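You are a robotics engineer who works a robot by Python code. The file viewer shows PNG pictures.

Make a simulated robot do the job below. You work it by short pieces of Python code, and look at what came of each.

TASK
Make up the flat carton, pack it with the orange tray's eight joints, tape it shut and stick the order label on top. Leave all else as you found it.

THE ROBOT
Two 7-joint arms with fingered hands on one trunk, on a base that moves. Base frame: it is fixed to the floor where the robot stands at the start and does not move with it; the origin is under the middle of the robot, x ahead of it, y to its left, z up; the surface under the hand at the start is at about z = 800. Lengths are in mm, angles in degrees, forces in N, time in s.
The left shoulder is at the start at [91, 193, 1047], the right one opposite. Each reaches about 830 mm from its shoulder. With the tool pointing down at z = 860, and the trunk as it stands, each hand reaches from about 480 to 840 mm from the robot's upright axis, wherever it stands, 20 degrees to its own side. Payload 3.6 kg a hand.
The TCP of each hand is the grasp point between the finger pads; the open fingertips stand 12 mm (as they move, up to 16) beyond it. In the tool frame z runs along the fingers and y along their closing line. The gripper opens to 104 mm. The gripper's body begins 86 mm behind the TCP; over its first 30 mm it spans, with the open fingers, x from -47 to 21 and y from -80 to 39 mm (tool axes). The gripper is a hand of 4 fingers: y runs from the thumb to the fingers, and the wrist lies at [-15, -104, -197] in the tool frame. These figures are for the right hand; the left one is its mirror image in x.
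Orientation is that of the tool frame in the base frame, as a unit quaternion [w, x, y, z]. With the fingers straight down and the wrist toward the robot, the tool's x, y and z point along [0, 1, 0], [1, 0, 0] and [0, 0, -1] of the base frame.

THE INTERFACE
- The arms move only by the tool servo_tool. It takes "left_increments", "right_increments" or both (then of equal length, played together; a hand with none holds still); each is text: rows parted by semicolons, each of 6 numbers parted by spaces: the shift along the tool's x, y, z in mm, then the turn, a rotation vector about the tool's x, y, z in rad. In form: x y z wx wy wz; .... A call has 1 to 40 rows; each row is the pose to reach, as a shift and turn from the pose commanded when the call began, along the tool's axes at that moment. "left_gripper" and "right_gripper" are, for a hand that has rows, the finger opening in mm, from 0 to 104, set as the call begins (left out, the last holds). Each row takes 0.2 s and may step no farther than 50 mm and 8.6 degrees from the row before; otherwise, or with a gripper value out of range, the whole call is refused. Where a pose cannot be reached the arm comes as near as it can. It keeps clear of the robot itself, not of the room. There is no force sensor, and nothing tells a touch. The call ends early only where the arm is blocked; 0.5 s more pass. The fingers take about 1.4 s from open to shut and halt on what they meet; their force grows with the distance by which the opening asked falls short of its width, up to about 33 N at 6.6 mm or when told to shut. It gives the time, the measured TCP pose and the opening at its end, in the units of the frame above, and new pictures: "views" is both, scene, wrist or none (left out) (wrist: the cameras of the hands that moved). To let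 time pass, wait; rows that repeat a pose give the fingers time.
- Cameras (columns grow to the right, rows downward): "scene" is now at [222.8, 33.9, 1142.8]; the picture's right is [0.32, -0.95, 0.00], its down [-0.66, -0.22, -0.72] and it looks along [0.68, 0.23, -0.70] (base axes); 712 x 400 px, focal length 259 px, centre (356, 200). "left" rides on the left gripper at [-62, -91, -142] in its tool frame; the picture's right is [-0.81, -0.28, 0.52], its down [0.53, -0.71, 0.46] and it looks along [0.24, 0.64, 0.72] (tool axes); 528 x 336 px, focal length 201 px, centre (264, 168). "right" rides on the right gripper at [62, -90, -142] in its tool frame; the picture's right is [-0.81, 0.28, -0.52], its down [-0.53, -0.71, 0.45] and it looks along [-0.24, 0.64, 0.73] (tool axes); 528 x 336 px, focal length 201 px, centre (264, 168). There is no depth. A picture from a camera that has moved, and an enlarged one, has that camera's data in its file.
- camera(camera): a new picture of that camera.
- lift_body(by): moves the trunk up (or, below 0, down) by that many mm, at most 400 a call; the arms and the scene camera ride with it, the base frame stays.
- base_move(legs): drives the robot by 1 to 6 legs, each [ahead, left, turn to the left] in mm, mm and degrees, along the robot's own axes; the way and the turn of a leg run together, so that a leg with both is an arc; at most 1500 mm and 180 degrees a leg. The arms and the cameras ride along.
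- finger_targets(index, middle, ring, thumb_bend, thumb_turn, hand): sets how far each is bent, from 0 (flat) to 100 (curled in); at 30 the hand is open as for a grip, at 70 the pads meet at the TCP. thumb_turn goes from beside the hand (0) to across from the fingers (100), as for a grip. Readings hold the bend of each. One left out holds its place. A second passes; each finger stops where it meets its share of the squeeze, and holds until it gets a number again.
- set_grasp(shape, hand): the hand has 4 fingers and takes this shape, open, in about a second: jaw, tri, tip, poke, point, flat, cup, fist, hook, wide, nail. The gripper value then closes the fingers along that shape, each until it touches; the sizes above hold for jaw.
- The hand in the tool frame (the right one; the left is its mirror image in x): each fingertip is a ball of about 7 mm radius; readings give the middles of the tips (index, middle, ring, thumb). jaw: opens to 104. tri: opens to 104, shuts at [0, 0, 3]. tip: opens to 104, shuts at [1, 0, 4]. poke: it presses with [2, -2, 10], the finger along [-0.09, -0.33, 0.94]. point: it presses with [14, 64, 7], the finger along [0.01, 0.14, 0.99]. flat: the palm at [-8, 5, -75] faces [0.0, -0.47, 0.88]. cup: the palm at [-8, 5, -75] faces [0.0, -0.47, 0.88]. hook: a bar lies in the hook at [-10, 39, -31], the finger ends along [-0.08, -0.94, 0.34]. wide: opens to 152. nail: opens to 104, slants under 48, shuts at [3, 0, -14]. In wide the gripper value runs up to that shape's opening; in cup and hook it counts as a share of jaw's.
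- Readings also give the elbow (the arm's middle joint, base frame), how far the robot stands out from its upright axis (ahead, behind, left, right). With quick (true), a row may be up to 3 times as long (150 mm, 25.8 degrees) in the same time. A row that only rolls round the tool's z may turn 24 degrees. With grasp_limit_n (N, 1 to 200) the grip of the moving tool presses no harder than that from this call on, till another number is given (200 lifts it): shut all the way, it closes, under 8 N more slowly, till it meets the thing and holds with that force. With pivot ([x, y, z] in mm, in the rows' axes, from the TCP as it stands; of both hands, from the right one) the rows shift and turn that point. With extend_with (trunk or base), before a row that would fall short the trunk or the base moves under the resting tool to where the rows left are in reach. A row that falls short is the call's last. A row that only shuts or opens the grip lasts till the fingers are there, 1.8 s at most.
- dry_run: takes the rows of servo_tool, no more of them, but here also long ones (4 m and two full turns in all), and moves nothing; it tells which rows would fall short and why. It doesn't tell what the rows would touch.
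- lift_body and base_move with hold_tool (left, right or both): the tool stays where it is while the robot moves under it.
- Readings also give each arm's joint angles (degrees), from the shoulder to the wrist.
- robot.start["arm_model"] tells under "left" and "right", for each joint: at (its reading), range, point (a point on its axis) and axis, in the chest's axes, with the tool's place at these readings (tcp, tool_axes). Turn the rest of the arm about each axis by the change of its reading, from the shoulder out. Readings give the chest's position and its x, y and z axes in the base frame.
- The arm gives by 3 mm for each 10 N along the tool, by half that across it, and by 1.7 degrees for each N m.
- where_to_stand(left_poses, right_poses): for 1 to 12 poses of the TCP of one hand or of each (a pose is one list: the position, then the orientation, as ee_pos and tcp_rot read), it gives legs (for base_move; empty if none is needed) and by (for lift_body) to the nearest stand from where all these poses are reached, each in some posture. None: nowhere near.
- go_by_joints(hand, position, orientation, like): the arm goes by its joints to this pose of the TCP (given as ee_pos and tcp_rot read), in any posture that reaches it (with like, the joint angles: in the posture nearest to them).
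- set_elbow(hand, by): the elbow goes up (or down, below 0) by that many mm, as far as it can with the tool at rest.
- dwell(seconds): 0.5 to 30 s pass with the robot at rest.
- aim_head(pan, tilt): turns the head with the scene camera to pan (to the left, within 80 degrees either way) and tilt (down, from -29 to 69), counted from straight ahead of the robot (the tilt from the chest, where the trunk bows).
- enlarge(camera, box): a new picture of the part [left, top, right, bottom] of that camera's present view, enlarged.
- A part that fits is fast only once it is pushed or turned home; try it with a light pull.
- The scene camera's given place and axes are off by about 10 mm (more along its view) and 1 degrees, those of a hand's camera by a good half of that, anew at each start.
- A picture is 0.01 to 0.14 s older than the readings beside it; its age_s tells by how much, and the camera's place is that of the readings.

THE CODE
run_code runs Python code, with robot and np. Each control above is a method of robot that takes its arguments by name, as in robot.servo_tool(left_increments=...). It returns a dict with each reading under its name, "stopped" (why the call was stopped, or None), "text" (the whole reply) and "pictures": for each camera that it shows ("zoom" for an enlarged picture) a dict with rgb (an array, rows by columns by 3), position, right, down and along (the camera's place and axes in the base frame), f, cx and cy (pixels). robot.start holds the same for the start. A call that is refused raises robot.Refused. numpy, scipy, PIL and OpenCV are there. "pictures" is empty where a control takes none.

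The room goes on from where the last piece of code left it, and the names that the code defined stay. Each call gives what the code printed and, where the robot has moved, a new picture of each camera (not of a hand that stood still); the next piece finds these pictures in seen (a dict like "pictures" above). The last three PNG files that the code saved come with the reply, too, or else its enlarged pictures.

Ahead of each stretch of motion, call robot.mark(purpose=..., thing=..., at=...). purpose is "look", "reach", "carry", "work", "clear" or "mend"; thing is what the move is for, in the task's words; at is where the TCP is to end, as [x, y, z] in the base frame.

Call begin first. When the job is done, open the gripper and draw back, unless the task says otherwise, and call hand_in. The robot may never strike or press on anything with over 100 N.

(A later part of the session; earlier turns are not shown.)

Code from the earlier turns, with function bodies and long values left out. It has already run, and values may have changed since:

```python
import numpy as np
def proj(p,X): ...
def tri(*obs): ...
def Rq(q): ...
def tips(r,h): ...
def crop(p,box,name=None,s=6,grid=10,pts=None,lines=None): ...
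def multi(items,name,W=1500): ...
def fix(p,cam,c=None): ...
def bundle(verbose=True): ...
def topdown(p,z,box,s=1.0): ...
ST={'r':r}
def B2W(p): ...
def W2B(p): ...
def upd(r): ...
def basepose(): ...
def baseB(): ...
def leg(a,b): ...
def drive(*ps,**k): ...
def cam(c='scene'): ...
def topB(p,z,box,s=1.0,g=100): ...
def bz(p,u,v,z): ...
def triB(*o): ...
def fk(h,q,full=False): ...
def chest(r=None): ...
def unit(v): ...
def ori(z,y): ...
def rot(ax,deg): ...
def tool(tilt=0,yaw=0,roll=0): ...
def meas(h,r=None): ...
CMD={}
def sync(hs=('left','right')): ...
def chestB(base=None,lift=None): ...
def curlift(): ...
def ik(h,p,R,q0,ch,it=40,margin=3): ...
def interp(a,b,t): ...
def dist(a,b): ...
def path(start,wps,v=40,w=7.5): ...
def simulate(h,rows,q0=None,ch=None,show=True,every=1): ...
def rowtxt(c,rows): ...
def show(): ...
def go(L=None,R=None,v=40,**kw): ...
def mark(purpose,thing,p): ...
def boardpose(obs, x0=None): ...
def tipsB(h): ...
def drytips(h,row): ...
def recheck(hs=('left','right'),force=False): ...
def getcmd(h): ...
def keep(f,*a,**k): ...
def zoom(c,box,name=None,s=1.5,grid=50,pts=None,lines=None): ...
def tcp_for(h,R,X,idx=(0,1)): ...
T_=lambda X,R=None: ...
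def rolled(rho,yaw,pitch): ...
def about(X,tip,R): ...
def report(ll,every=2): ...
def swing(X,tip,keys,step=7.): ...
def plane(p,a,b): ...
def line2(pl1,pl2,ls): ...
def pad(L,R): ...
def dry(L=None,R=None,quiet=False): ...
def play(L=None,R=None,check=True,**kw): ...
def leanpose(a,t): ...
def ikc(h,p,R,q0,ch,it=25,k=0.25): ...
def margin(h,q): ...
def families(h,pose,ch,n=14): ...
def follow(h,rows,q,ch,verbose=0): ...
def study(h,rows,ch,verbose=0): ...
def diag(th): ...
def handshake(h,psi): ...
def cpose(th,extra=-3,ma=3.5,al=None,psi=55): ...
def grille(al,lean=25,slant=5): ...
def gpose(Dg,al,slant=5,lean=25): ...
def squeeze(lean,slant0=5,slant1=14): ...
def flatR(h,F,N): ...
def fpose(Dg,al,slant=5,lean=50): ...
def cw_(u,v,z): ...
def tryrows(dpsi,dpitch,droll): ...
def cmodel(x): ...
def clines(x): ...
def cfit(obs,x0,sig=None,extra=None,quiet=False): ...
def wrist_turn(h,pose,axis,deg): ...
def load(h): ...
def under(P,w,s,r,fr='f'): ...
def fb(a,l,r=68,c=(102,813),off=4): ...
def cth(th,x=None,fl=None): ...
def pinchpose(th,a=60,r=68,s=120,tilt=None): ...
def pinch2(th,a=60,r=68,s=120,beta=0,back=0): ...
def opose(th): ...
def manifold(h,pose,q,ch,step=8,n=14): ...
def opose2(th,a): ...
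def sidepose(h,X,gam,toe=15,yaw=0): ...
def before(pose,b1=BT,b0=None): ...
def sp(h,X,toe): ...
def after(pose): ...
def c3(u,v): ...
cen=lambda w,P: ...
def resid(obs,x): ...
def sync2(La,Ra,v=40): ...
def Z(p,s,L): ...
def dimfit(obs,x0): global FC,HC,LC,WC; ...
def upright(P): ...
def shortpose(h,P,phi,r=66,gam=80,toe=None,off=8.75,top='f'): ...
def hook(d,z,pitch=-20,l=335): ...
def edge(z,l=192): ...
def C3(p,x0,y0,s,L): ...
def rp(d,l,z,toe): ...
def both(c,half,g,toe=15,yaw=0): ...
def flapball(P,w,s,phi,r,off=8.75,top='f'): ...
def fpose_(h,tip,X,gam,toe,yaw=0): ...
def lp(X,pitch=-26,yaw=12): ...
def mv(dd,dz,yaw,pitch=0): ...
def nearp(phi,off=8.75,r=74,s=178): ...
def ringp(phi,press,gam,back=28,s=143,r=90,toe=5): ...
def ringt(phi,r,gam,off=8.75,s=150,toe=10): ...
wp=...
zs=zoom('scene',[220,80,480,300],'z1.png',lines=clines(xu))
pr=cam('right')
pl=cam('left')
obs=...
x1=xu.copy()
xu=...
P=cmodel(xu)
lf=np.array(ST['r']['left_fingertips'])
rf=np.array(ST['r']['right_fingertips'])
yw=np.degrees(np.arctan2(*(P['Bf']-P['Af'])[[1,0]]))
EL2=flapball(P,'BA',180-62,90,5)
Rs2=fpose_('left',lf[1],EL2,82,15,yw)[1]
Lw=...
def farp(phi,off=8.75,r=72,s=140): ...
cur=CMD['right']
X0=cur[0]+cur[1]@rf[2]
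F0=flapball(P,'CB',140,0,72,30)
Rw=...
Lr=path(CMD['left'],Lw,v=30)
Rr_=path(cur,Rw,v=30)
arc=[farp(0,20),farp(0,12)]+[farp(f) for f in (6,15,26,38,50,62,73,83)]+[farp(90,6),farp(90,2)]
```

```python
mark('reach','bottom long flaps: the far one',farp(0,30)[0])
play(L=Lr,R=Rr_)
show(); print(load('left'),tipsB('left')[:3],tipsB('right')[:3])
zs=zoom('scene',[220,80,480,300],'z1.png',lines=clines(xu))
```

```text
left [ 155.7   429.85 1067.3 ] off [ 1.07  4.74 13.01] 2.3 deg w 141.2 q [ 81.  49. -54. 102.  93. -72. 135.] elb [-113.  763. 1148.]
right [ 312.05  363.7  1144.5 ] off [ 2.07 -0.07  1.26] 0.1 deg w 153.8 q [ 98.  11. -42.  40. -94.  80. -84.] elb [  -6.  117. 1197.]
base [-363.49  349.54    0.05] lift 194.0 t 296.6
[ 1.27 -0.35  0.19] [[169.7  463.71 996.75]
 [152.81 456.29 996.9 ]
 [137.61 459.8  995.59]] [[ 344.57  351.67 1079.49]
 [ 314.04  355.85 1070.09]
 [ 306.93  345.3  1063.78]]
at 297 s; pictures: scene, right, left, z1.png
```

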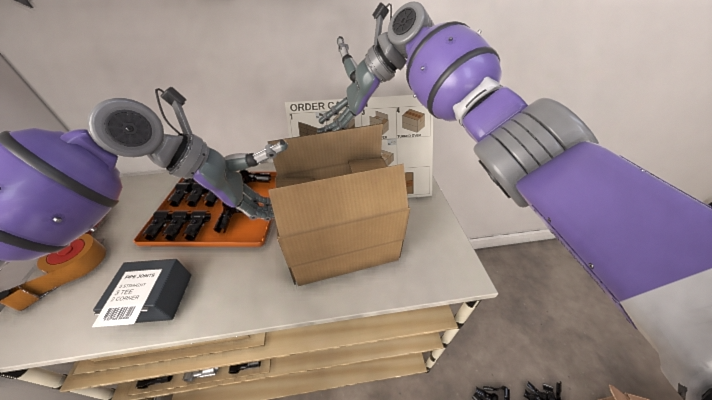

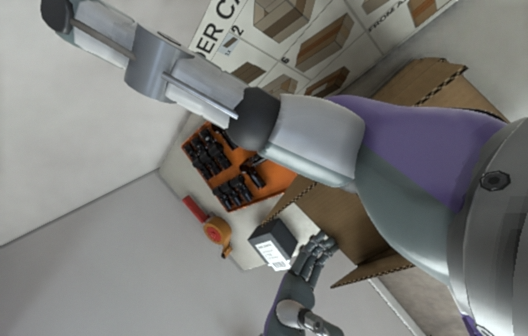

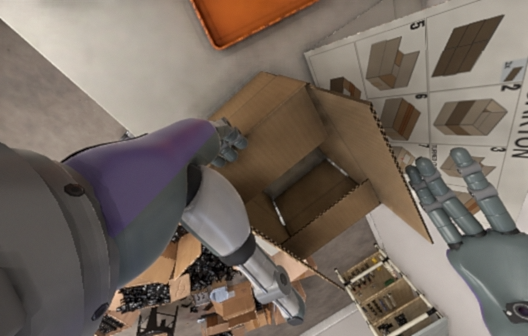

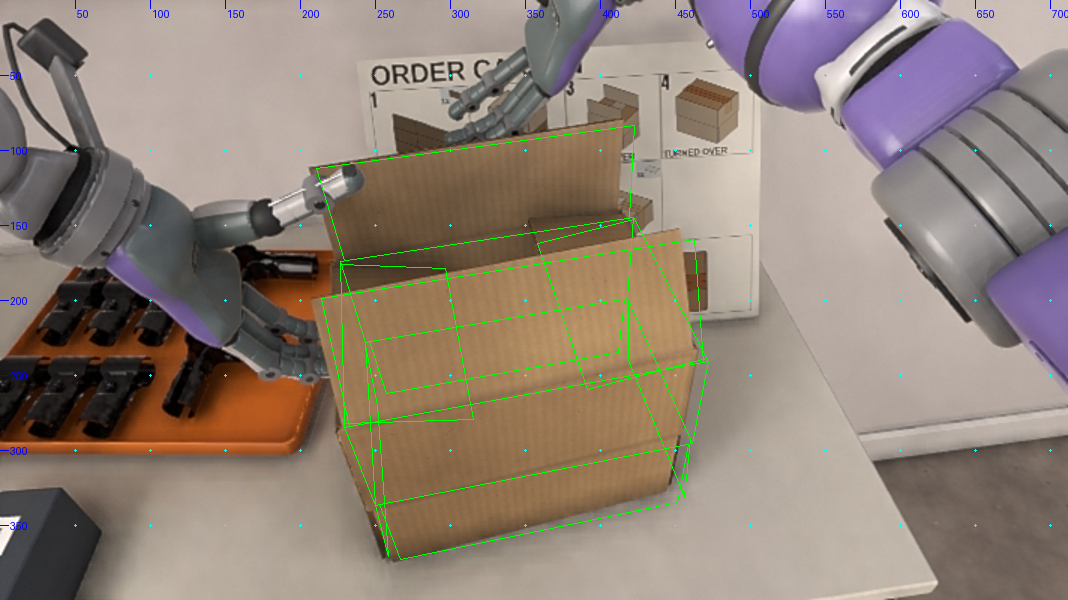

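```python
pr=fix(seen['right'],'right'); pl=fix(seen['left'],'left')
obs=Z(zs,1.5,[('ADfA',312,299),('ADfD',680,229),('Af',336,432),('Df',697,347),('Ar',369,511),('Dr',679,434),('ADrA',394,562),('ADrD',667,491),('BArA',383,556),('DCrD',672,483),('CBfB',310,167),('CBfC',622,120),('DCfC',528,219)])+Z(pr,1,[('ADfA',331,287),('CBfB',248,231)])+Z(pl,1,[('CBfC',432,243),('CBfB',371,103),('Bf',307,83)])
def refit(obs,x0,s=10):
    global xu,P
    xu=cfit(obs,x0,sig=[60]*3+[15]*3+[5]+[30,s,30,s]+[5,5,5,5],extra=lambda P:[(P[k][2]-801)/2 for k in ('BArA','DCrD','BArB','DCrC')]); P=cmodel(xu)
    print([r for r in resid(obs,xu) if max(abs(r[1][0]),abs(r[1][1]))>4]); print({k:P[k].round(0) for k in ['Af','Bf','Cf','Df']})
    for k in ('Af','Bf','Cf','Df'): P[k][2]=990.5
    return np.degrees(np.arctan2(*(P['Bf']-P['Af'])[[1,0]]))
yw=refit(obs,xu); print(yw)
arc=[farp(0,20),farp(0,12)]+[farp(f) for f in (6,15,26,38,50)]
mark('work','bottom long flaps: fold the far one',farp(90,2)[0])
play(R=arc)
show(); print(load('left'),load('right'),tipsB('right')[:3])
zs=zoom('scene',[220,80,480,300],'z1.png',lines=clines(xu))
```

```text
pos [ 85.   451.19 991.85] rot [-5.38 88.9   6.1 ] theta 89.1 front [ 33.  83.  -3. 105.] rear [-1. -4. -6. -2.] res mm 14.4
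[('CBfB', [14.0, -4.0])]
{'Af': array([ 85., 451., 992.]), 'Bf': array([264., 471., 995.]), 'Cf': array([297., 213., 993.]), 'Df': array([118., 193., 990.])}
6.421149483174733
left [ 152.24  427.65 1067.5 ] off [-2.39  2.54 13.21] 1.8 deg w 141.0 q [ 81.  49. -54. 102.  93. -72. 135.] elb [-114.  761. 1145.]
right [ 249.41  366.45 1127.5 ] off [1.01 0.42 5.65] 1.0 deg w 153.8 q [ 90.  17. -40.  61. -93.  87. -68.] elb [ -20.   85. 1154.]
base [-363.49  349.54    0.06] lift 194.0 t 298.4
[ 1.04 -0.01  0.22] [ 0.19 -0.53 -0.13] [[ 271.63  354.58 1058.26]
 [ 242.4   361.76 1058.64]
 [ 233.25  350.02 1053.73]]
at 298 s; pictures: scene, right, z1.png
```

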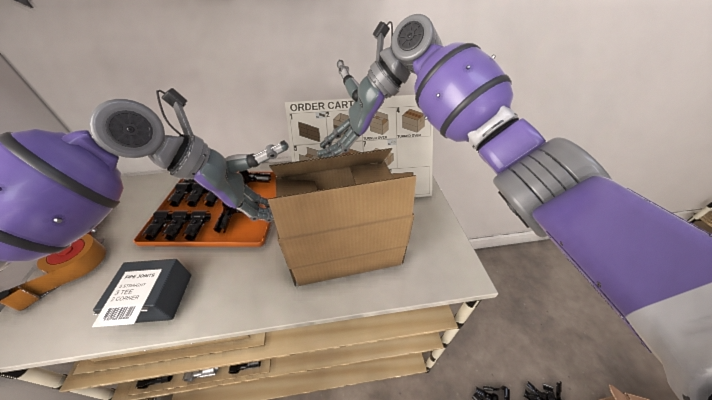

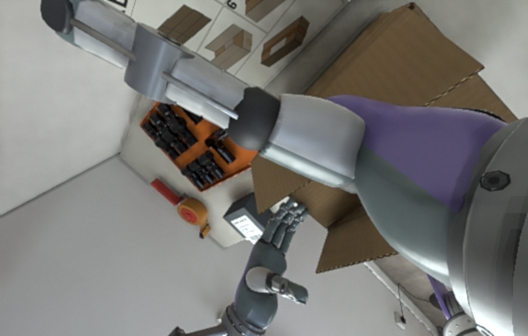

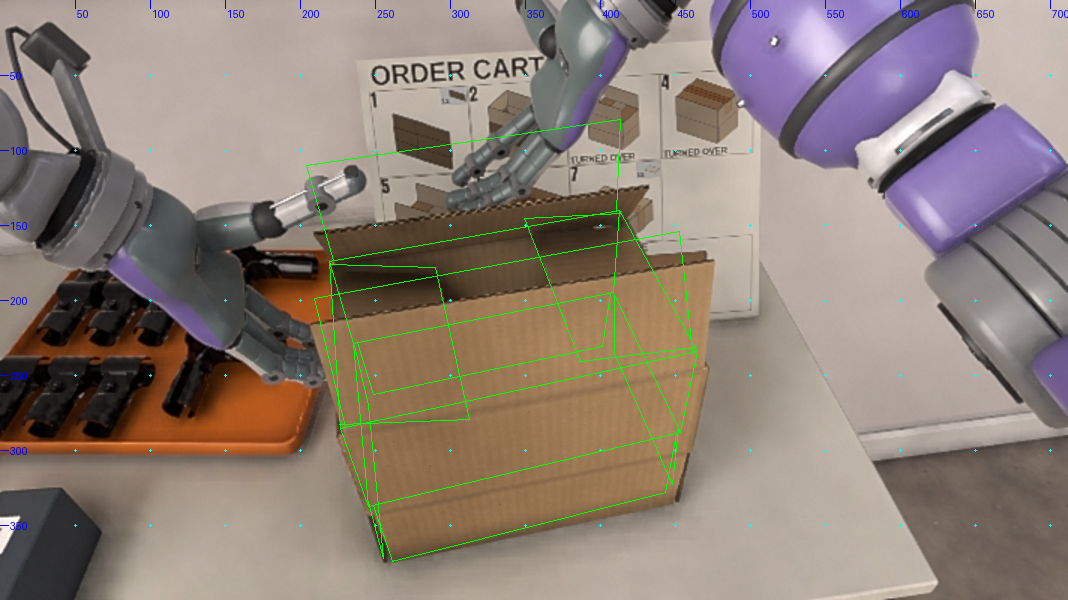

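```python
pl=cam('left'); pr=fix(seen['right'],'right')
zl=zoom('left',[230,70,420,320],'z2.png',s=2); z4=zoom('scene',[320,140,430,202],'z3.png')
obs=Z(zs,1.5,[('ADfA',311,326),('ADfD',713,260),('Af',336,436),('Df',708,367),('Ar',370,514),('Dr',688,452),('ADrA',394,563),('ADrD',674,503),('BArA',383,556),('DCrD',678,499),('CBfB',314,234),('CBfC',648,187)])+Z(pr,1,[('ADfA',316,273),('CBfB',258,213)])
x1=xu.copy(); x1[7]=10; x1[9]=35
yw=refit(obs,x1); print(yw)
```

```text
pos [ 83.93 451.66 989.07] rot [-3.28 89.15  2.9 ] theta 91.3 front [  8.  83.  36. 105.] rear [ 0. -2. -6. -4.] res mm 4.9
[('BArA', [1.0, 5.0])]
{'Af': array([ 84., 452., 989.]), 'Bf': array([263., 468., 992.]), 'Cf': array([281., 209., 993.]), 'Df': array([102., 192., 990.])}
5.215200188906515
at 299 s; pictures: z2.png, z3.png
```

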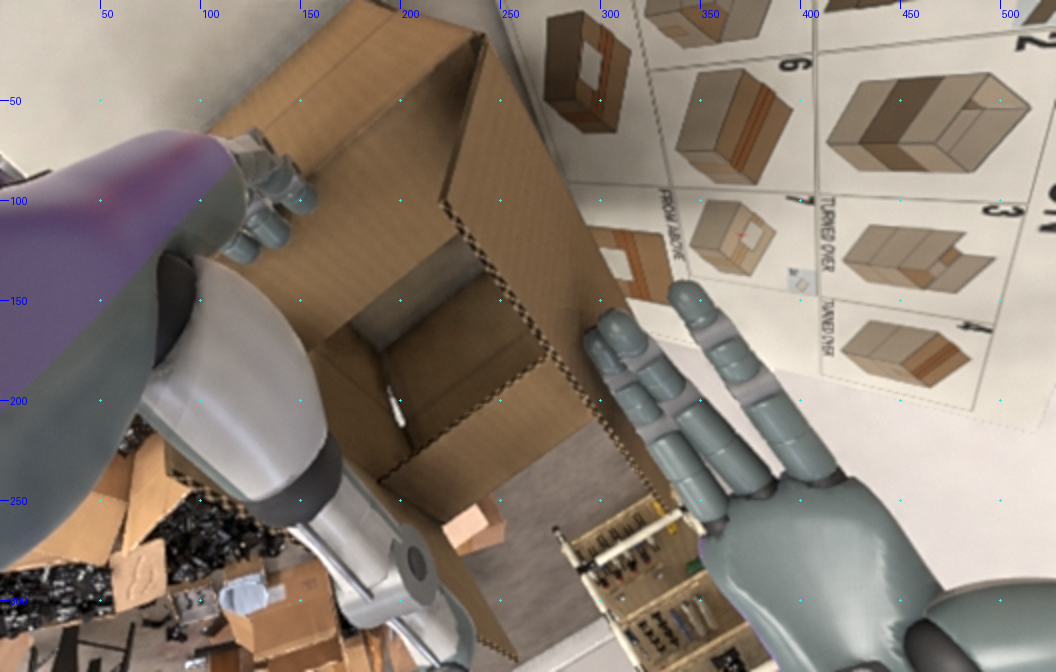

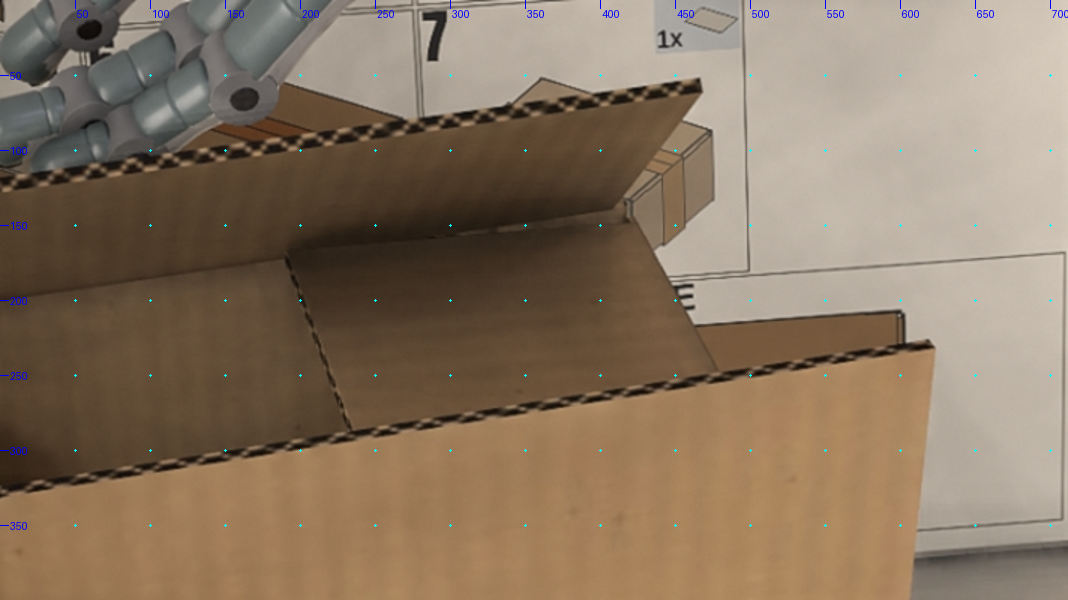

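```python
pR,RR=CMD['right']
play(R=[(pR+[-1,0,-6],RR),(pR+[-2,0,-12],RR),(pR+[-4,0,-18],RR),(pR+[-4,0,-18],RR)])
show(); print(load('left'),load('right'),tipsB('right')[:3])
zs=zoom('scene',[220,80,480,300],'z1.png',lines=clines(xu))
```

```text
left [ 152.8   428.17 1066.2 ] off [-1.83  3.06 11.91] 1.8 deg w 141.0 q [ 81.  49. -54. 102.  93. -72. 136.] elb [-114.  761. 1145.]
right [ 244.46  364.56 1111.9 ] off [ 0.06 -1.46  8.05] 0.9 deg w 153.8 q [ 88.  18. -41.  62. -93.  86. -68.] elb [ -27.   82. 1146.]
base [-363.49  349.54    0.05] lift 194.0 t 299.8
[1.03 0.03 0.28] [-0.12 -0.5  -0.06] [[ 266.62  352.09 1042.74]
 [ 238.53  358.46 1043.43]
 [ 231.49  348.41 1036.89]]
at 300 s; pictures: scene, right, z1.png
```

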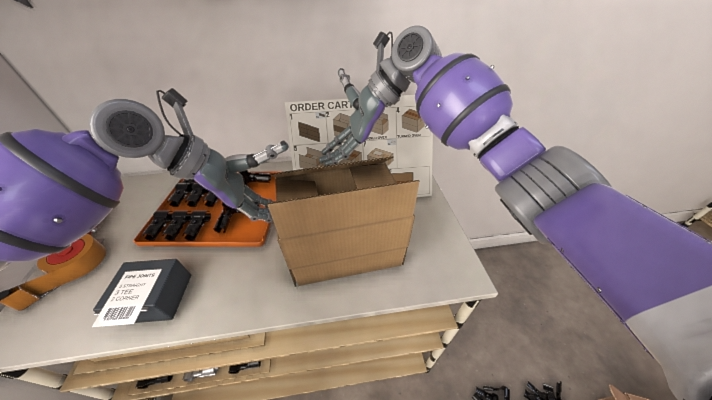

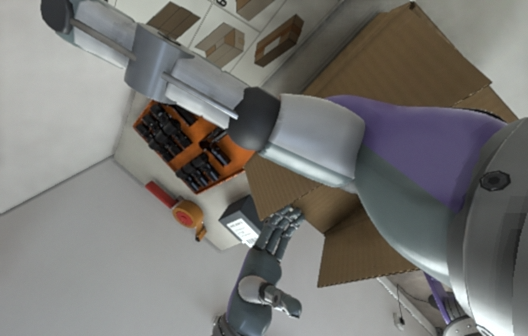

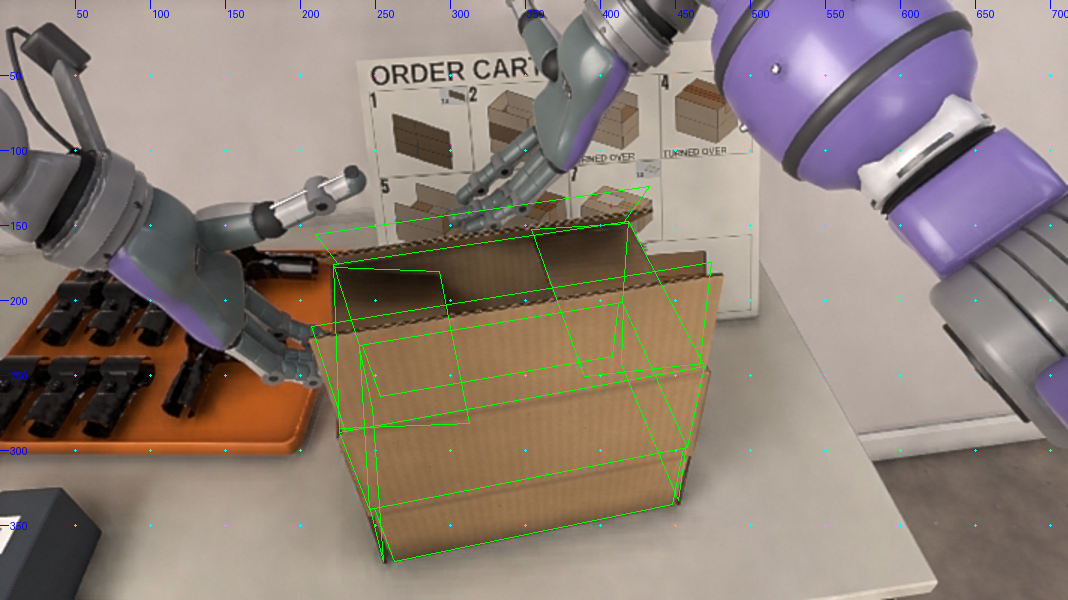

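```python
print([ (flapball(P,'CB',140,f,r)).round(0).tolist() for f,r in ((52,62),(66,63),(90,64))])
arc=[farp(66,6,63),farp(75,6,64),farp(83,5,64),farp(90,4,64),farp(90,0,64)]
play(R=arc)
show(); print(load('left'),load('right'),tipsB('right')[:3])
zs=zoom('scene',[220,80,480,300],'z1.png',lines=clines(xu))
```

```text
[[228.0, 345.0, 1036.0], [218.0, 345.0, 1024.0], [208.0, 344.0, 999.0]]
left [ 148.63  425.29 1065.2 ] off [-6.    0.18 10.91] 2.2 deg w 142.1 q [ 80.  49. -54. 102.  94. -72. 136.] elb [-111.  760. 1144.]
right [ 236.27  359.27 1082.5 ] off [ 3.19 -4.9  15.72] 1.5 deg w 153.8 q [ 86.  18. -42.  62. -93.  86. -66.] elb [ -31.   80. 1137.]
base [-363.49  349.54    0.05] lift 194.0 t 301.3
[0.89 0.89 0.19] [-0.27 -0.82  0.09] [[ 252.82  345.55 1012.02]
 [ 224.3   353.67 1017.98]
 [ 215.71  349.04 1024.59]]
at 301 s; pictures: scene, right, left, z1.png
```

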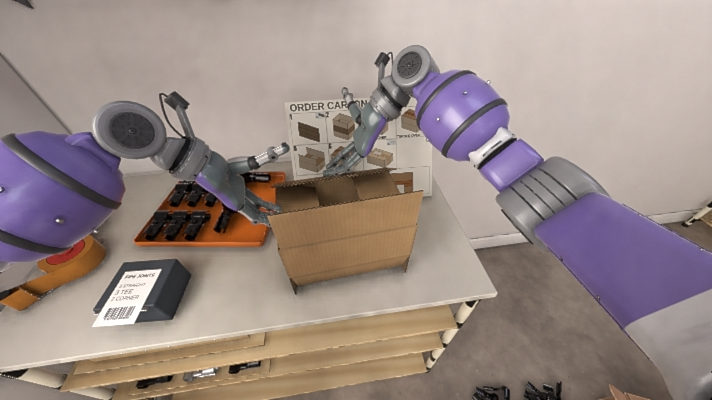

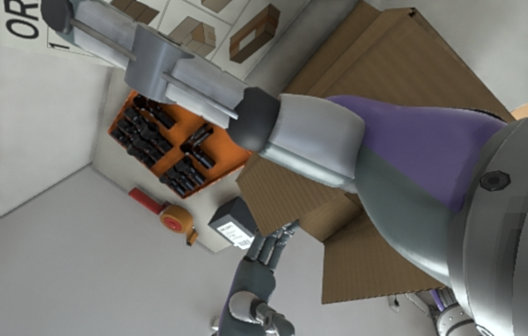

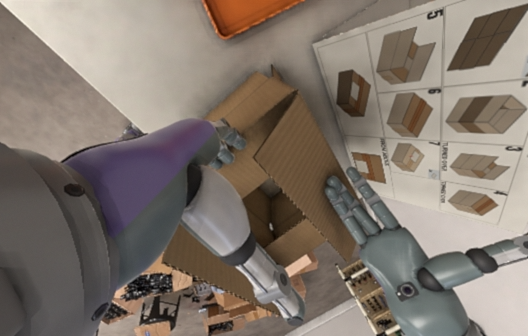

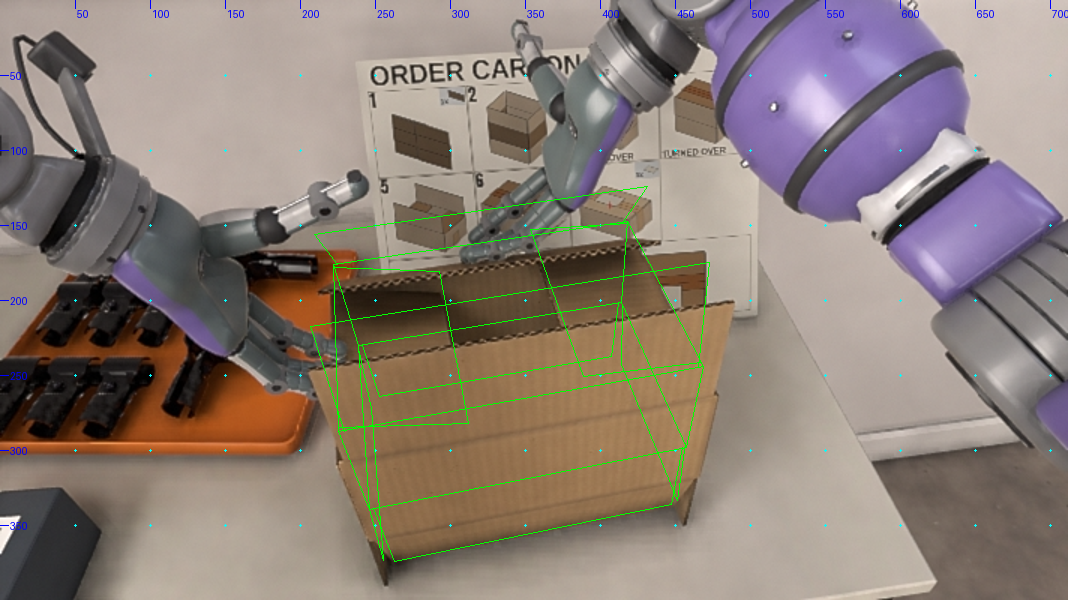

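```python
zl=zoom('left',[240,170,350,280],'z2.png',s=2); z4=zoom('scene',[340,165,430,216],'z3.png'); zr=zoom('right',[280,170,460,310],'z1.png',s=2)
```

```text
at 301 s; pictures: z2.png, z3.png, z1.png
```

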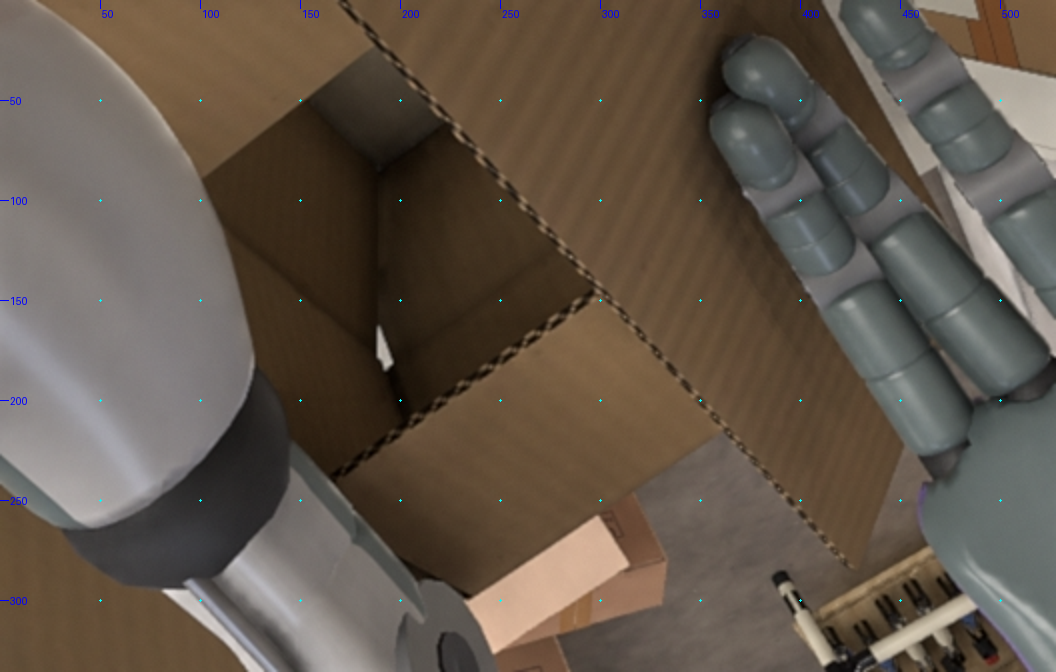

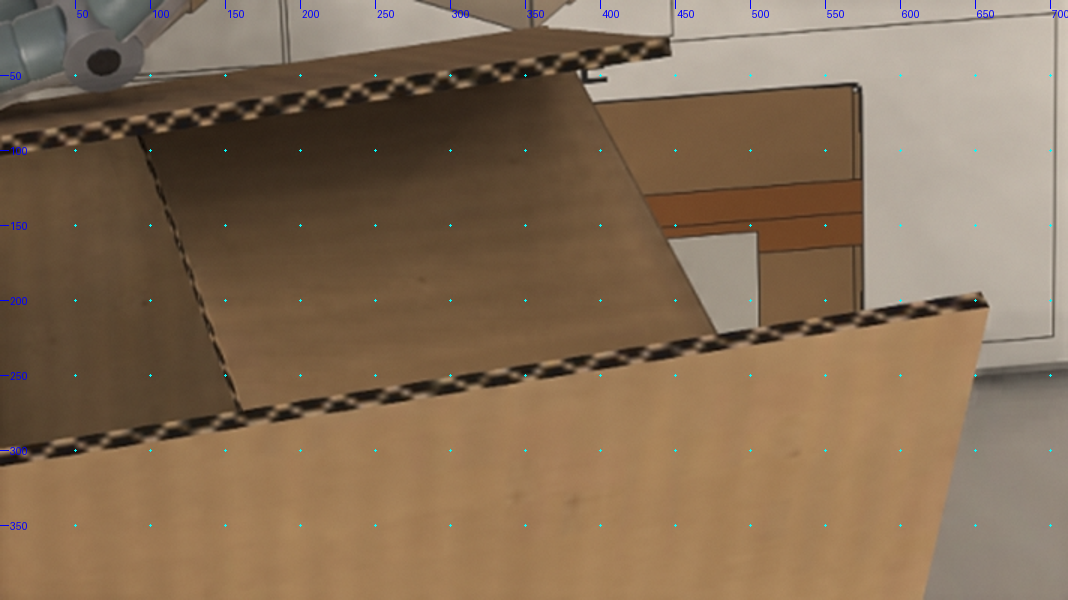

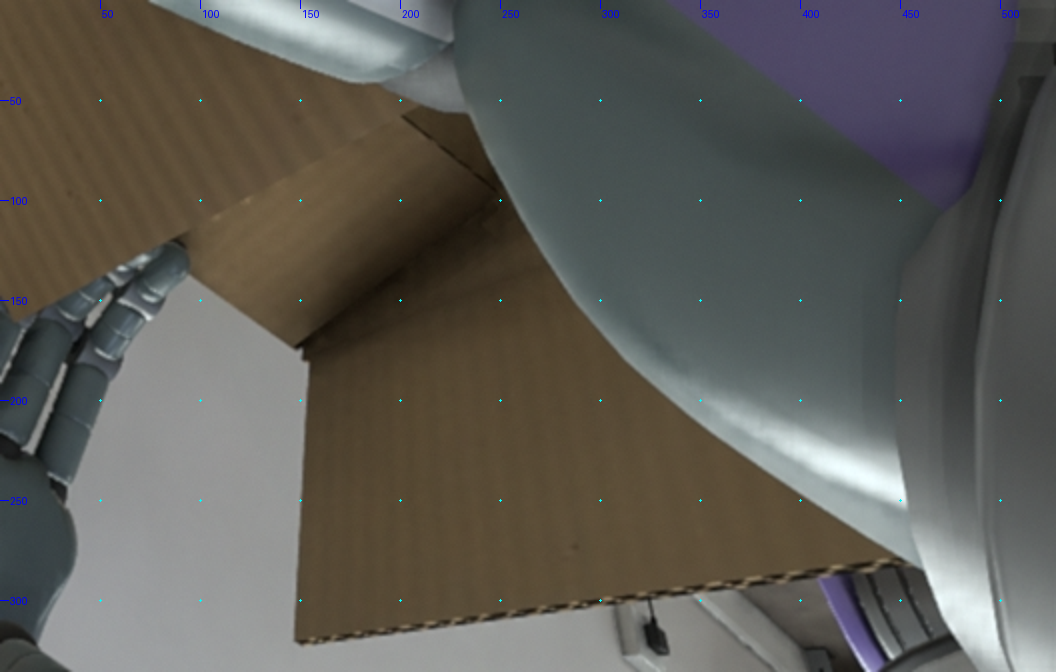

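```python
def online(p,s,items):
    def f(P):
        o=[]
        for (ka,kb),u,v in items:
            a=proj(p,B2W(P[ka])); b=proj(p,B2W(P[kb])); t=unit(b-a); X=B2W((P[ka]+P[kb])/2)
            q=np.array([u,v])/s-a; o.append((t[0]*q[1]-t[1]*q[0])*np.linalg.norm(X-p['position'])/p['f']/1.0)
        return o
    return f
pr=fix(seen['right'],'right'); pl=fix(seen['left'],'left')
obs=Z(zs,1.5,[('ADfA',309,371),('ADfD',733,302),('Af',337,463),('Df',718,394),('Ar',371,540),('Dr',697,479),('ADrA',397,563),('ADrD',672,503),('BArA',387,586),('DCrD',685,525),('CBfB',319,293),('CBfC',661,241)])+Z(zr,2,[('ADfA',297,642),('Af',303,355)])+Z(zl,2,[('CBfC',852,568)])+Z(pl,1,[('CBfB',255,157),('Bf',297,90)])+Z(z4,1.5,[('ADfD',986,299),('CBfC',670,46)])
f1=online(z4,1.5,[(('DCfC','DCfD'),141,139),(('DCfC','DCfD'),240,411),(('Cf','Df'),583,76),(('Cf','Df'),716,333)])
f2=online(zl,2,[(('DCfC','DCfD'),597,292),(('DCfC','DCfD'),337,476),(('Cf','Df'),720,436),(('Cf','Df'),470,597)])
f3=online(zr,2,[(('BAfA','BAfB'),403,117),(('BAfA','BAfB'),495,189)])
x1=xu.copy(); x1[0]-=22; x1[7]=0; x1[9]=52; x1[11]=20
xj=cfit(obs,x1,sig=[60]*3+[15]*3+[5]+[30,30,30,30]+[30,5,10,5],extra=lambda P:[(P[k][2]-801)/2 for k in ('BArA','DCrD','BArB','DCrC')]+f1(P)+f2(P)+f3(P)); print(resid(obs,xj)); Pj=cmodel(xj); print(np.round(f1(Pj)+f2(Pj)+f3(Pj),1))
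print({k:Pj[k].round(0) for k in ['Af','Bf','Cf','Df','DCfC','DCfD','CBfC']})
```

```text
pos [ 60.87 449.43 986.73] rot [-2.78 89.04  2.86] theta 91.9 front [  0.  87.  53. 112.] rear [15. -2. -6. -3.] res mm 4.1
[('ADfA', [1.0, -0.0]), ('ADfD', [-0.0, 1.0]), ('Af', [3.0, -1.0]), ('Df', [-1.0, 1.0]), ('Ar', [-0.0, -2.0]), ('Dr', [0.0, -4.0]), ('ADrA', [-3.0, -2.0]), ('ADrD', [-0.0, 3.0]), ('BArA', [-0.0, 0.0]), ('DCrD', [0.0, 0.0]), ('CBfB', [1.0, -0.0]), ('CBfC', [1.0, 1.0]), ('ADfA', [-1.0, 1.0]), ('Af', [-1.0, 2.0]), ('CBfC', [1.0, 2.0]), ('CBfB', [-3.0, 0.0]), ('Bf', [-2.0, -0.0]), ('ADfD', [-1.0, 1.0]), ('CBfC', [1.0, -0.0])]
[ 0.3  0.1 -0.9 -0.6  0.2 -0.4  0.8  1.8 -0.1  0.1]
{'Af': array([ 61., 449., 987.]), 'Bf': array([240., 467., 990.]), 'Cf': array([256., 207., 990.]), 'Df': array([ 77., 190., 987.]), 'DCfC': array([244., 296., 994.]), 'DCfD': array([ 72., 280., 991.]), 'CBfC': array([ 184.,  206., 1043.])}
at 301 s; pictures: none, as the robot has not moved
```

```python
mark('mend','bottom short flaps: hold both down',[115,325,1100])
pR,RR=CMD['right']; cur=CMD['left']; X0=cur[0]+cur[1]@lf[1]
Rw=[(pR+[4,0,18],RR,9),(pR+[16,0,42],RR,14),(pR+[40,0,62],RR,18),(pR+[55,-25,85],RR,20)]
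Rr_=path(CMD['right'],Rw)
Lw=[cur]*3+path(cur,[(cur[0]+[0,0,18],cur[1],9),(cur[0]+[0,6,45],cur[1],15),(cur[0]+[0,12,75],cur[1],30)])
play(L=Lw,R=Rr_)
show()
zs=zoom('scene',[220,80,480,300],'z1.png',lines=clines(xj))
```

```text
left [ 153.53  437.36 1129.5 ] off [-1.1   0.25  0.21] 0.1 deg w 145.6 q [ 87.  50. -52. 102.  99. -77. 137.] elb [-111.  766. 1173.]
right [ 291.24  338.25 1151.7 ] off [ 3.16 -0.92 -0.08] 0.3 deg w 153.8 q [105.   9. -42.  26. -91.  93. -81.] elb [  -7.  129. 1234.]
base [-363.49  349.54    0.05] lift 194.0 t 304.4
at 304 s; pictures: scene, right, left, z1.png
```

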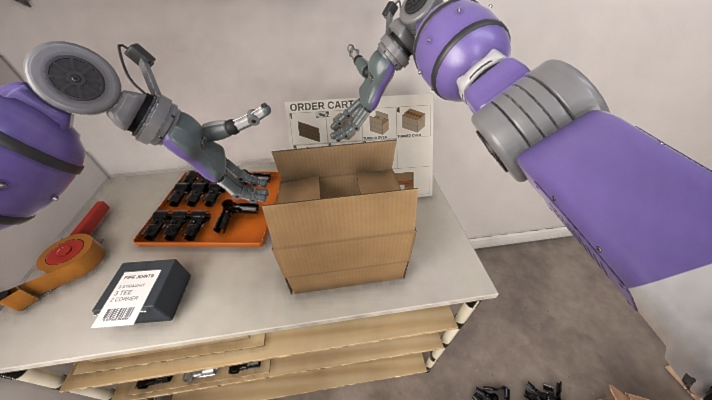

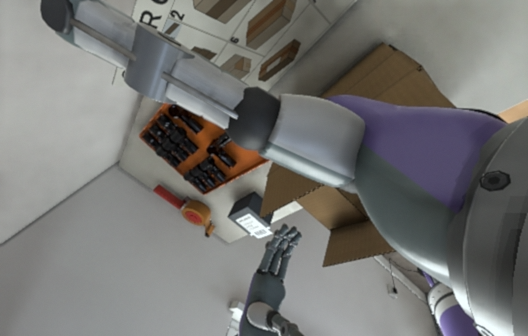

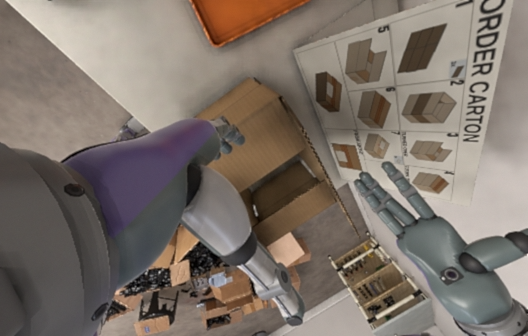

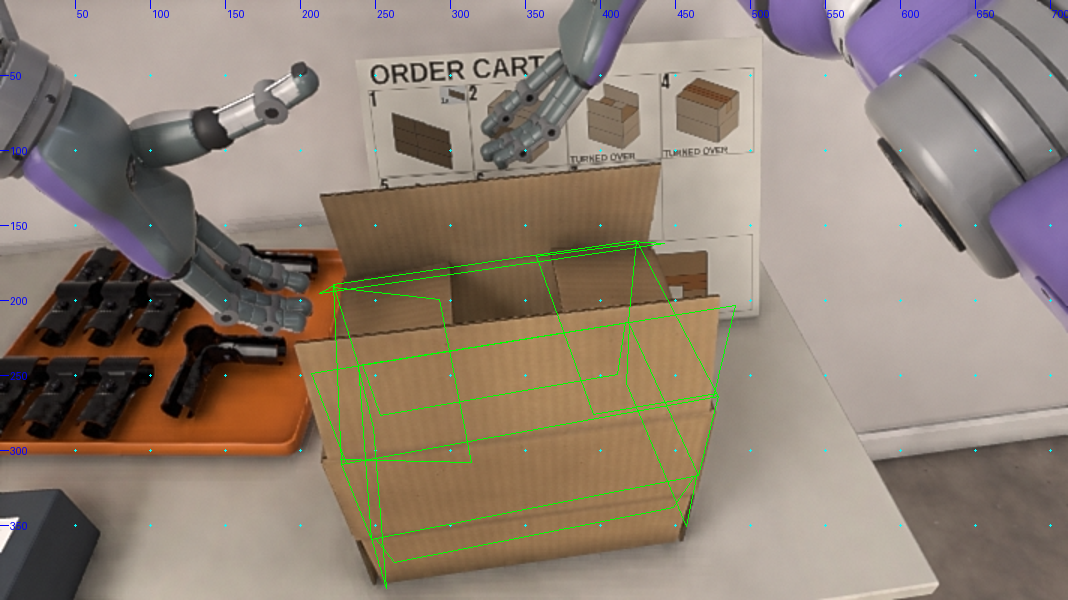

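```python
pr=fix(seen['right'],'right'); pl=fix(seen['left'],'left')
obs=Z(zs,1.5,[('ADfA',296,343),('ADfD',718,295),('Af',321,461),('Df',717,395),('Ar',357,540),('Dr',694,481),('ADrA',383,579),('ADrD',676,540),('BArA',374,584),('DCrD',681,539),('CBfB',321,196),('CBfC',660,163),('BAfB',451,264),('DCfC',553,250),('Cf',651,247)])+Z(pr,1,[('ADfA',323,266),('CBfB',264,201)])+Z(pl,1,[('CBfC',357,235)])
x1=xj.copy(); x1[7]=10; x1[9]=3; x1[8]=84; x1[10]=82; x1[11]=5; x1[6]=89
yw=refit(obs,x1); print(yw)
upd(robot.finger_targets(index=6,middle=6,ring=6,thumb_bend=0,hand='left'))
lf=np.array(ST['r']['left_fingertips']); rf=np.array(ST['r']['right_fingertips']); print(lf,rf)
```

```text
pos [ 70.52 459.6  988.88] rot [-0.37 91.48 -0.76] theta 88.4 front [ 6. 84. 11. 83.] rear [ 5.  0. -6. -5.] res mm 19.4
[('Af', [3.0, -6.0]), ('Df', [-5.0, 5.0]), ('Ar', [2.0, -6.0]), ('CBfB', [5.0, 5.0]), ('CBfB', [-7.0, 19.0]), ('CBfC', [8.0, -1.0])]
{'Af': array([ 71., 460., 989.]), 'Bf': array([250., 454., 984.]), 'Cf': array([249., 194., 988.]), 'Df': array([ 69., 200., 992.])}
-1.831797177994821
[[ -9.9  90.5 -18. ]
 [ 10.1  97.2 -12.2]
 [ 31.2  92.2 -17.1]
 [ -1.7 -78.8  -8.2]] [[  7.3  73.2  -4.2]
 [-23.4  71.8   1.8]
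 [-33.9  75.2  -5.9]
 [108.  -35.7 -83.3]]
at 306 s; pictures: scene, left
```

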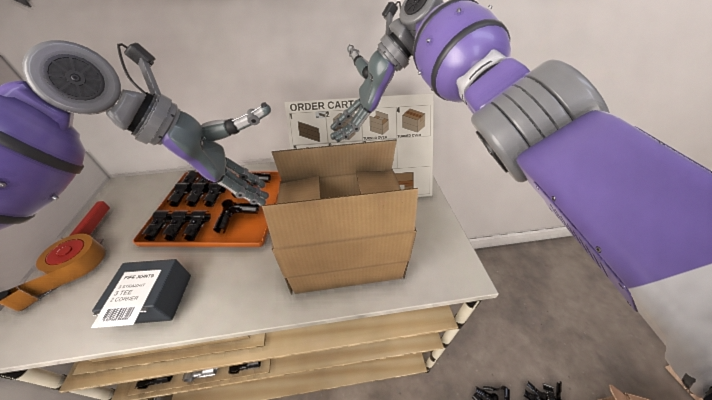

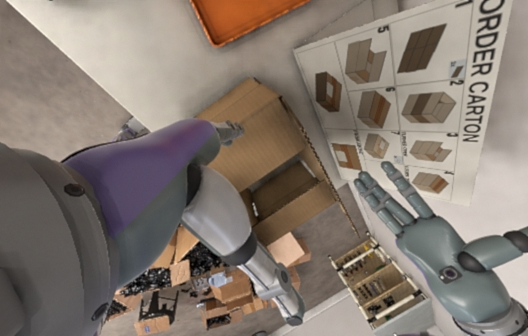

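```python
obs=[o for o in obs if not (o[0] is pr and o[1]=='CBfB')]
yw=refit(obs,x1); print(yw)
ET=flapball(P,'BA',180-117,90,5)
def span(X,dip=5,yaw=None):
    "left thumb tip at X, fingers across the carton, their tips dip mm lower"
    v=lf[1]-lf[3]; tau=np.degrees(np.arctan2(v[2],v[1])-np.arcsin(dip/np.hypot(v[1],v[2])))
    return about(X,lf[3],tool(tau,(yw if yaw is None else yaw)-90))
cur=CMD['left']; S=span(ET); hi=span(ET+[0,0,115]); 
m1=about([165,430,1125],np.zeros(3),tool(-25,20)); m2=about([175,400,1120],np.zeros(3),tool(-8,-40))
Lw=[m1,m2,hi]; Lr=path(cur,Lw,v=35,w=8.3)
def nearp(phi,off=8.75,r=74,s=112): return fpose_('right',rf[0],flapball(P,'AD',s,phi,r,off),np.interp(phi,[0,30,60,90],[45,58,74,84]),np.interp(phi,[0,90],[38,22]),yw)
cur=CMD['right']; X0=cur[0]+cur[1]@rf[0]
Rw=[fpose_('right',rf[0],[270,270,1135],80,22),fpose_('right',rf[0],[130,250,1135],65,30),fpose_('right',rf[0],[50,280,1112],50,38),nearp(6,32)]
Rr_=path(cur,Rw,v=40)
o=simulate('left',Lr+path(hi,[S],v=30),every=3); print([[(p+R@t).round(0).tolist() for t in (lf[1],lf[3])] for p,R in Lr[::3]])
print([[(p+R@t).round(0).tolist() for t in (rf[0],rf[2])] for p,R in Rr_[-6:]])
print(len(Lr),len(Rr_),dry(Lr+path(hi,[S],v=30),Rr_+[nearp(f) for f in range(10,91,10)]), S[0]+S[1]@lf[1])
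```

```text
pos [ 64.76 458.37 991.32] rot [-0.44 90.02  0.45] theta 89.1 front [12. 85. 11. 86.] rear [ 4. -1. -6. -3.] res mm 7.1
[('Df', [-4.0, 7.0]), ('CBfC', [6.0, 3.0])]
{'Af': array([ 65., 458., 991.]), 'Bf': array([245., 457., 991.]), 'Cf': array([247., 197., 991.]), 'Df': array([ 67., 198., 991.])}
-0.30845007609074054
0 [ 156.  436. 1129.] err 0 0 q [ 90.  48. -53.  98.  98. -82. 131.] elb [ -96.  758. 1178.] wr [ 118.  594. 1283.]
3 [ 158.  435. 1128.] err 0 0 q [ 98.  40. -58.  90.  94. -94. 112.] elb [ -63.  725. 1203.] wr [ 147.  558. 1314.]
6 [ 161.  433. 1127.] err 0 0 q [ 105.   33.  -64.   84.   87. -101.   95.] elb [ -39.  692. 1229.] wr [ 159.  510. 1336.]
9 [ 164.  431. 1125.] err 0 0 q [ 110.   28.  -70.   83.   80. -105.   79.] elb [ -25.  663. 1252.] wr [ 155.  457. 1347.]
12 [ 168.  422. 1124.] err 0 0 q [ 111.   28.  -72.   87.   76. -100.   61.] elb [ -25.  662. 1254.] wr [ 139.  442. 1345.]
15 [ 171.  411. 1122.] err 0 0 q [109.  30. -70.  91.  75. -91.  41.] elb [ -30.  673. 1245.] wr [ 128.  449. 1338.]
18 [ 175.  400. 1120.] err 0 0 q [107.  31. -68.  93.  78. -82.  19.] elb [ -34.  682. 1234.] wr [ 126.  460. 1330.]
21 [ 178.  389. 1112.] err 0 0 q [104.  30. -66.  86.  87. -79.  -7.] elb [ -30.  673. 1223.] wr [ 153.  471. 1319.]
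24 [ 182.  378. 1105.] err 0 0 q [103.  25. -64.  76.  96. -83. -34.] elb [ -21.  650. 1216.] wr [ 187.  471. 1308.]
27 [ 183.  374. 1045.] err 0 0 q [ 97.  24. -65.  73.  96. -80. -45.] elb [ -23.  644. 1185.] wr [ 199.  469. 1247.]
29 [183. 374. 987.] err 0 0 q [ 92.  24. -67.  72.  94. -75. -49.] elb [ -30.  643. 1157.] wr [ 199.  469. 1189.]
[[[163.0, 477.0, 1040.0], [143.0, 421.0, 1206.0]], [[190.0, 489.0, 1052.0], [131.0, 407.0, 1197.0]], [[218.0, 490.0, 1070.0], [117.0, 401.0, 1185.0]], [[242.0, 478.0, 1089.0], [105.0, 403.0, 1170.0]], [[261.0, 440.0, 1100.0], [97.0, 416.0, 1160.0]], [[267.0, 391.0, 1109.0], [100.0, 433.0, 1149.0]], [[257.0, 345.0, 1119.0], [115.0, 448.0, 1139.0]], [[234.0, 308.0, 1114.0], [140.0, 457.0, 1128.0]], [[204.0, 282.0, 1111.0], [171.0, 455.0, 1118.0]]]
[[[104.0, 260.0, 1127.0], [69.0, 258.0, 1104.0]], [[77.0, 270.0, 1119.0], [45.0, 268.0, 1094.0]], [[50.0, 280.0, 1112.0], [20.0, 279.0, 1084.0]], [[47.0, 302.0, 1097.0], [18.0, 301.0, 1069.0]], [[45.0, 324.0, 1082.0], [15.0, 323.0, 1053.0]], [[42.0, 346.0, 1067.0], [13.0, 345.0, 1038.0]]]
every row is in reach
26 14 True [192.59 276.71 994.25]
at 306 s; pictures: scene
```

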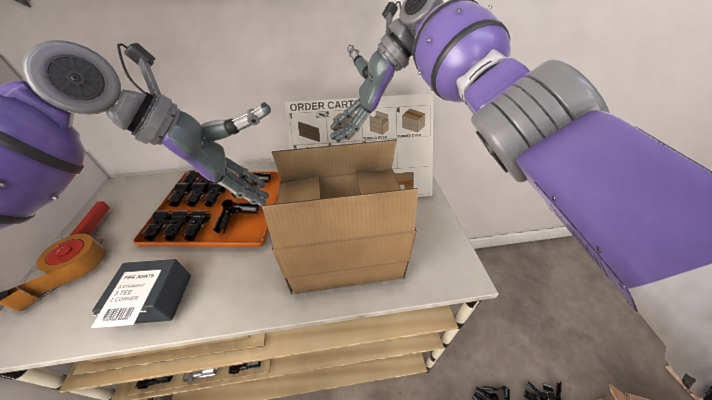

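```python
ET=flapball(P,'BA',180-110,90,7)
cur=CMD['left']; hi=span(ET+[0,0,120]); m1=about([165,432,1140],np.zeros(3),tool(-25,20)); m2=about([172,402,1132],np.zeros(3),tool(-8,-40))
Lr=path(cur,[m1,m2,hi,span(ET+[0,0,25])+(32,),span(ET+[0,0,3])+(11,),span(ET+[0,0,-7])+(5,)],v=35,w=8.3)
mark('reach','bottom flaps: hold both short ones down',span(ET)[0])
play(L=Lr,R=Rr_)
show(); print(load('left'),tipsB('left'),tipsB('right')[:3])
zs=zoom('scene',[220,80,480,300],'z1.png',lines=clines(xu))
```

```text
left [175.31 371.23 983.6 ] off [-0.27 -0.17  3.34] 0.4 deg w 155.3 q [ 92.  24. -68.  74.  94. -74. -48.] elb [ -33.  647. 1154.]
right [ -12.51  337.62 1118.1 ] off [ 0.35 -1.73  1.69] 0.4 deg w 153.7 q [  29.   43.  -14.  142. -103.   57.  -64.] elb [-252.  -52. 1015.]
base [-363.49  349.54    0.05] lift 194.0 t 314.1
[ 0.17 -0.07 -0.11] [[164.62 279.94 996.37]
 [186.69 274.53 987.9 ]
 [205.7  277.94 995.46]
 [168.06 450.98 996.66]] [[  42.12  344.03 1069.06]
 [  17.94  350.02 1050.09]
 [  13.15  342.99 1039.67]]
at 314 s; pictures: scene, right, left, z1.png
```

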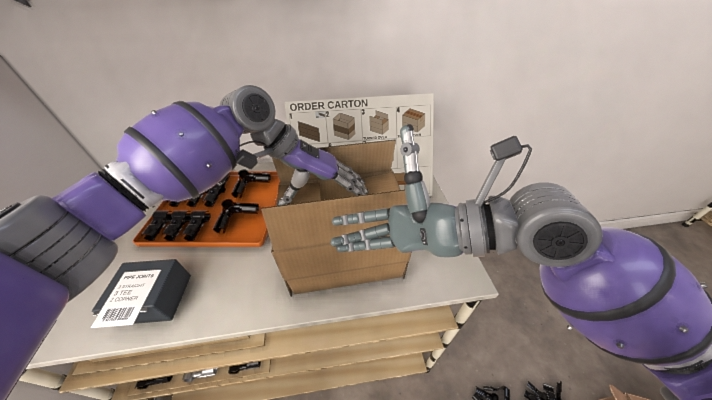

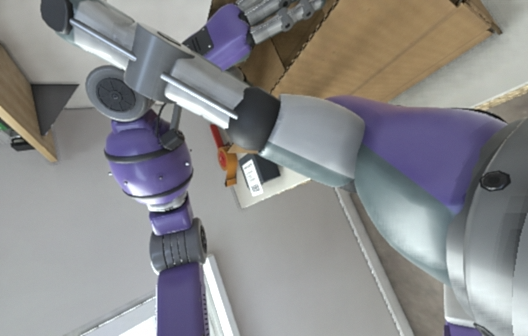

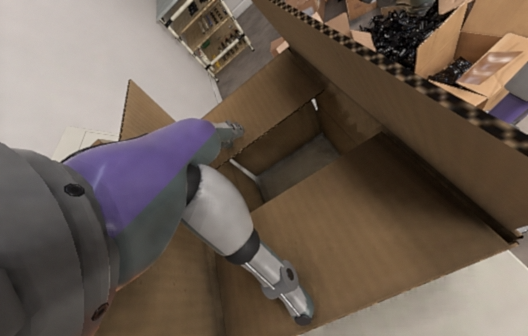

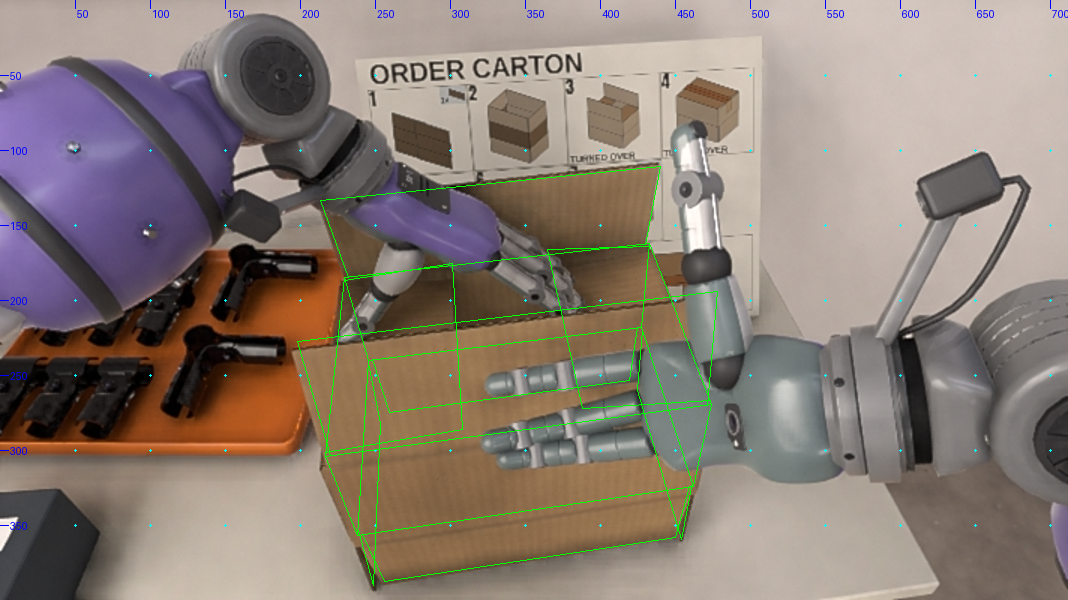

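```python
P['Af'][0]-=7; P['Bf'][0]-=7; P['Df'][0]-=1; P['Cf'][0]-=1
mark('work','bottom long flaps: fold the near one',nearp(90)[0])
play(L=[span(ET+[-2,0,-10])],R=[nearp(8,22),nearp(10,13)]+[nearp(f) for f in (15,24,34,44,54,63)])
show(); print(load('left'),load('right'),tipsB('right')[:3])
zs=zoom('scene',[220,80,480,300],'z1.png',lines=clines(xu))
```

```text
left [172.96 373.04 979.4 ] off [-1.07 -0.38  2.53] 0.6 deg w 155.2 q [ 91.  25. -68.  75.  93. -74. -47.] elb [ -33.  646. 1155.]
right [  96.74  354.21 1101.4 ] off [0.01 0.24 1.08] 0.2 deg w 156.6 q [ 59.  34. -29. 116. -99.  78. -44.] elb [-127.   -3. 1051.]
base [-363.52  349.63    0.05] lift 194.0 t 316.4
[ 0.25 -0.13  0.24] [ 0.01 -0.14 -0.04] [[ 117.38  349.93 1034.66]
 [  93.04  354.46 1025.95]
 [  83.7   346.76 1020.07]]
at 316 s; pictures: scene, right, z1.png
```

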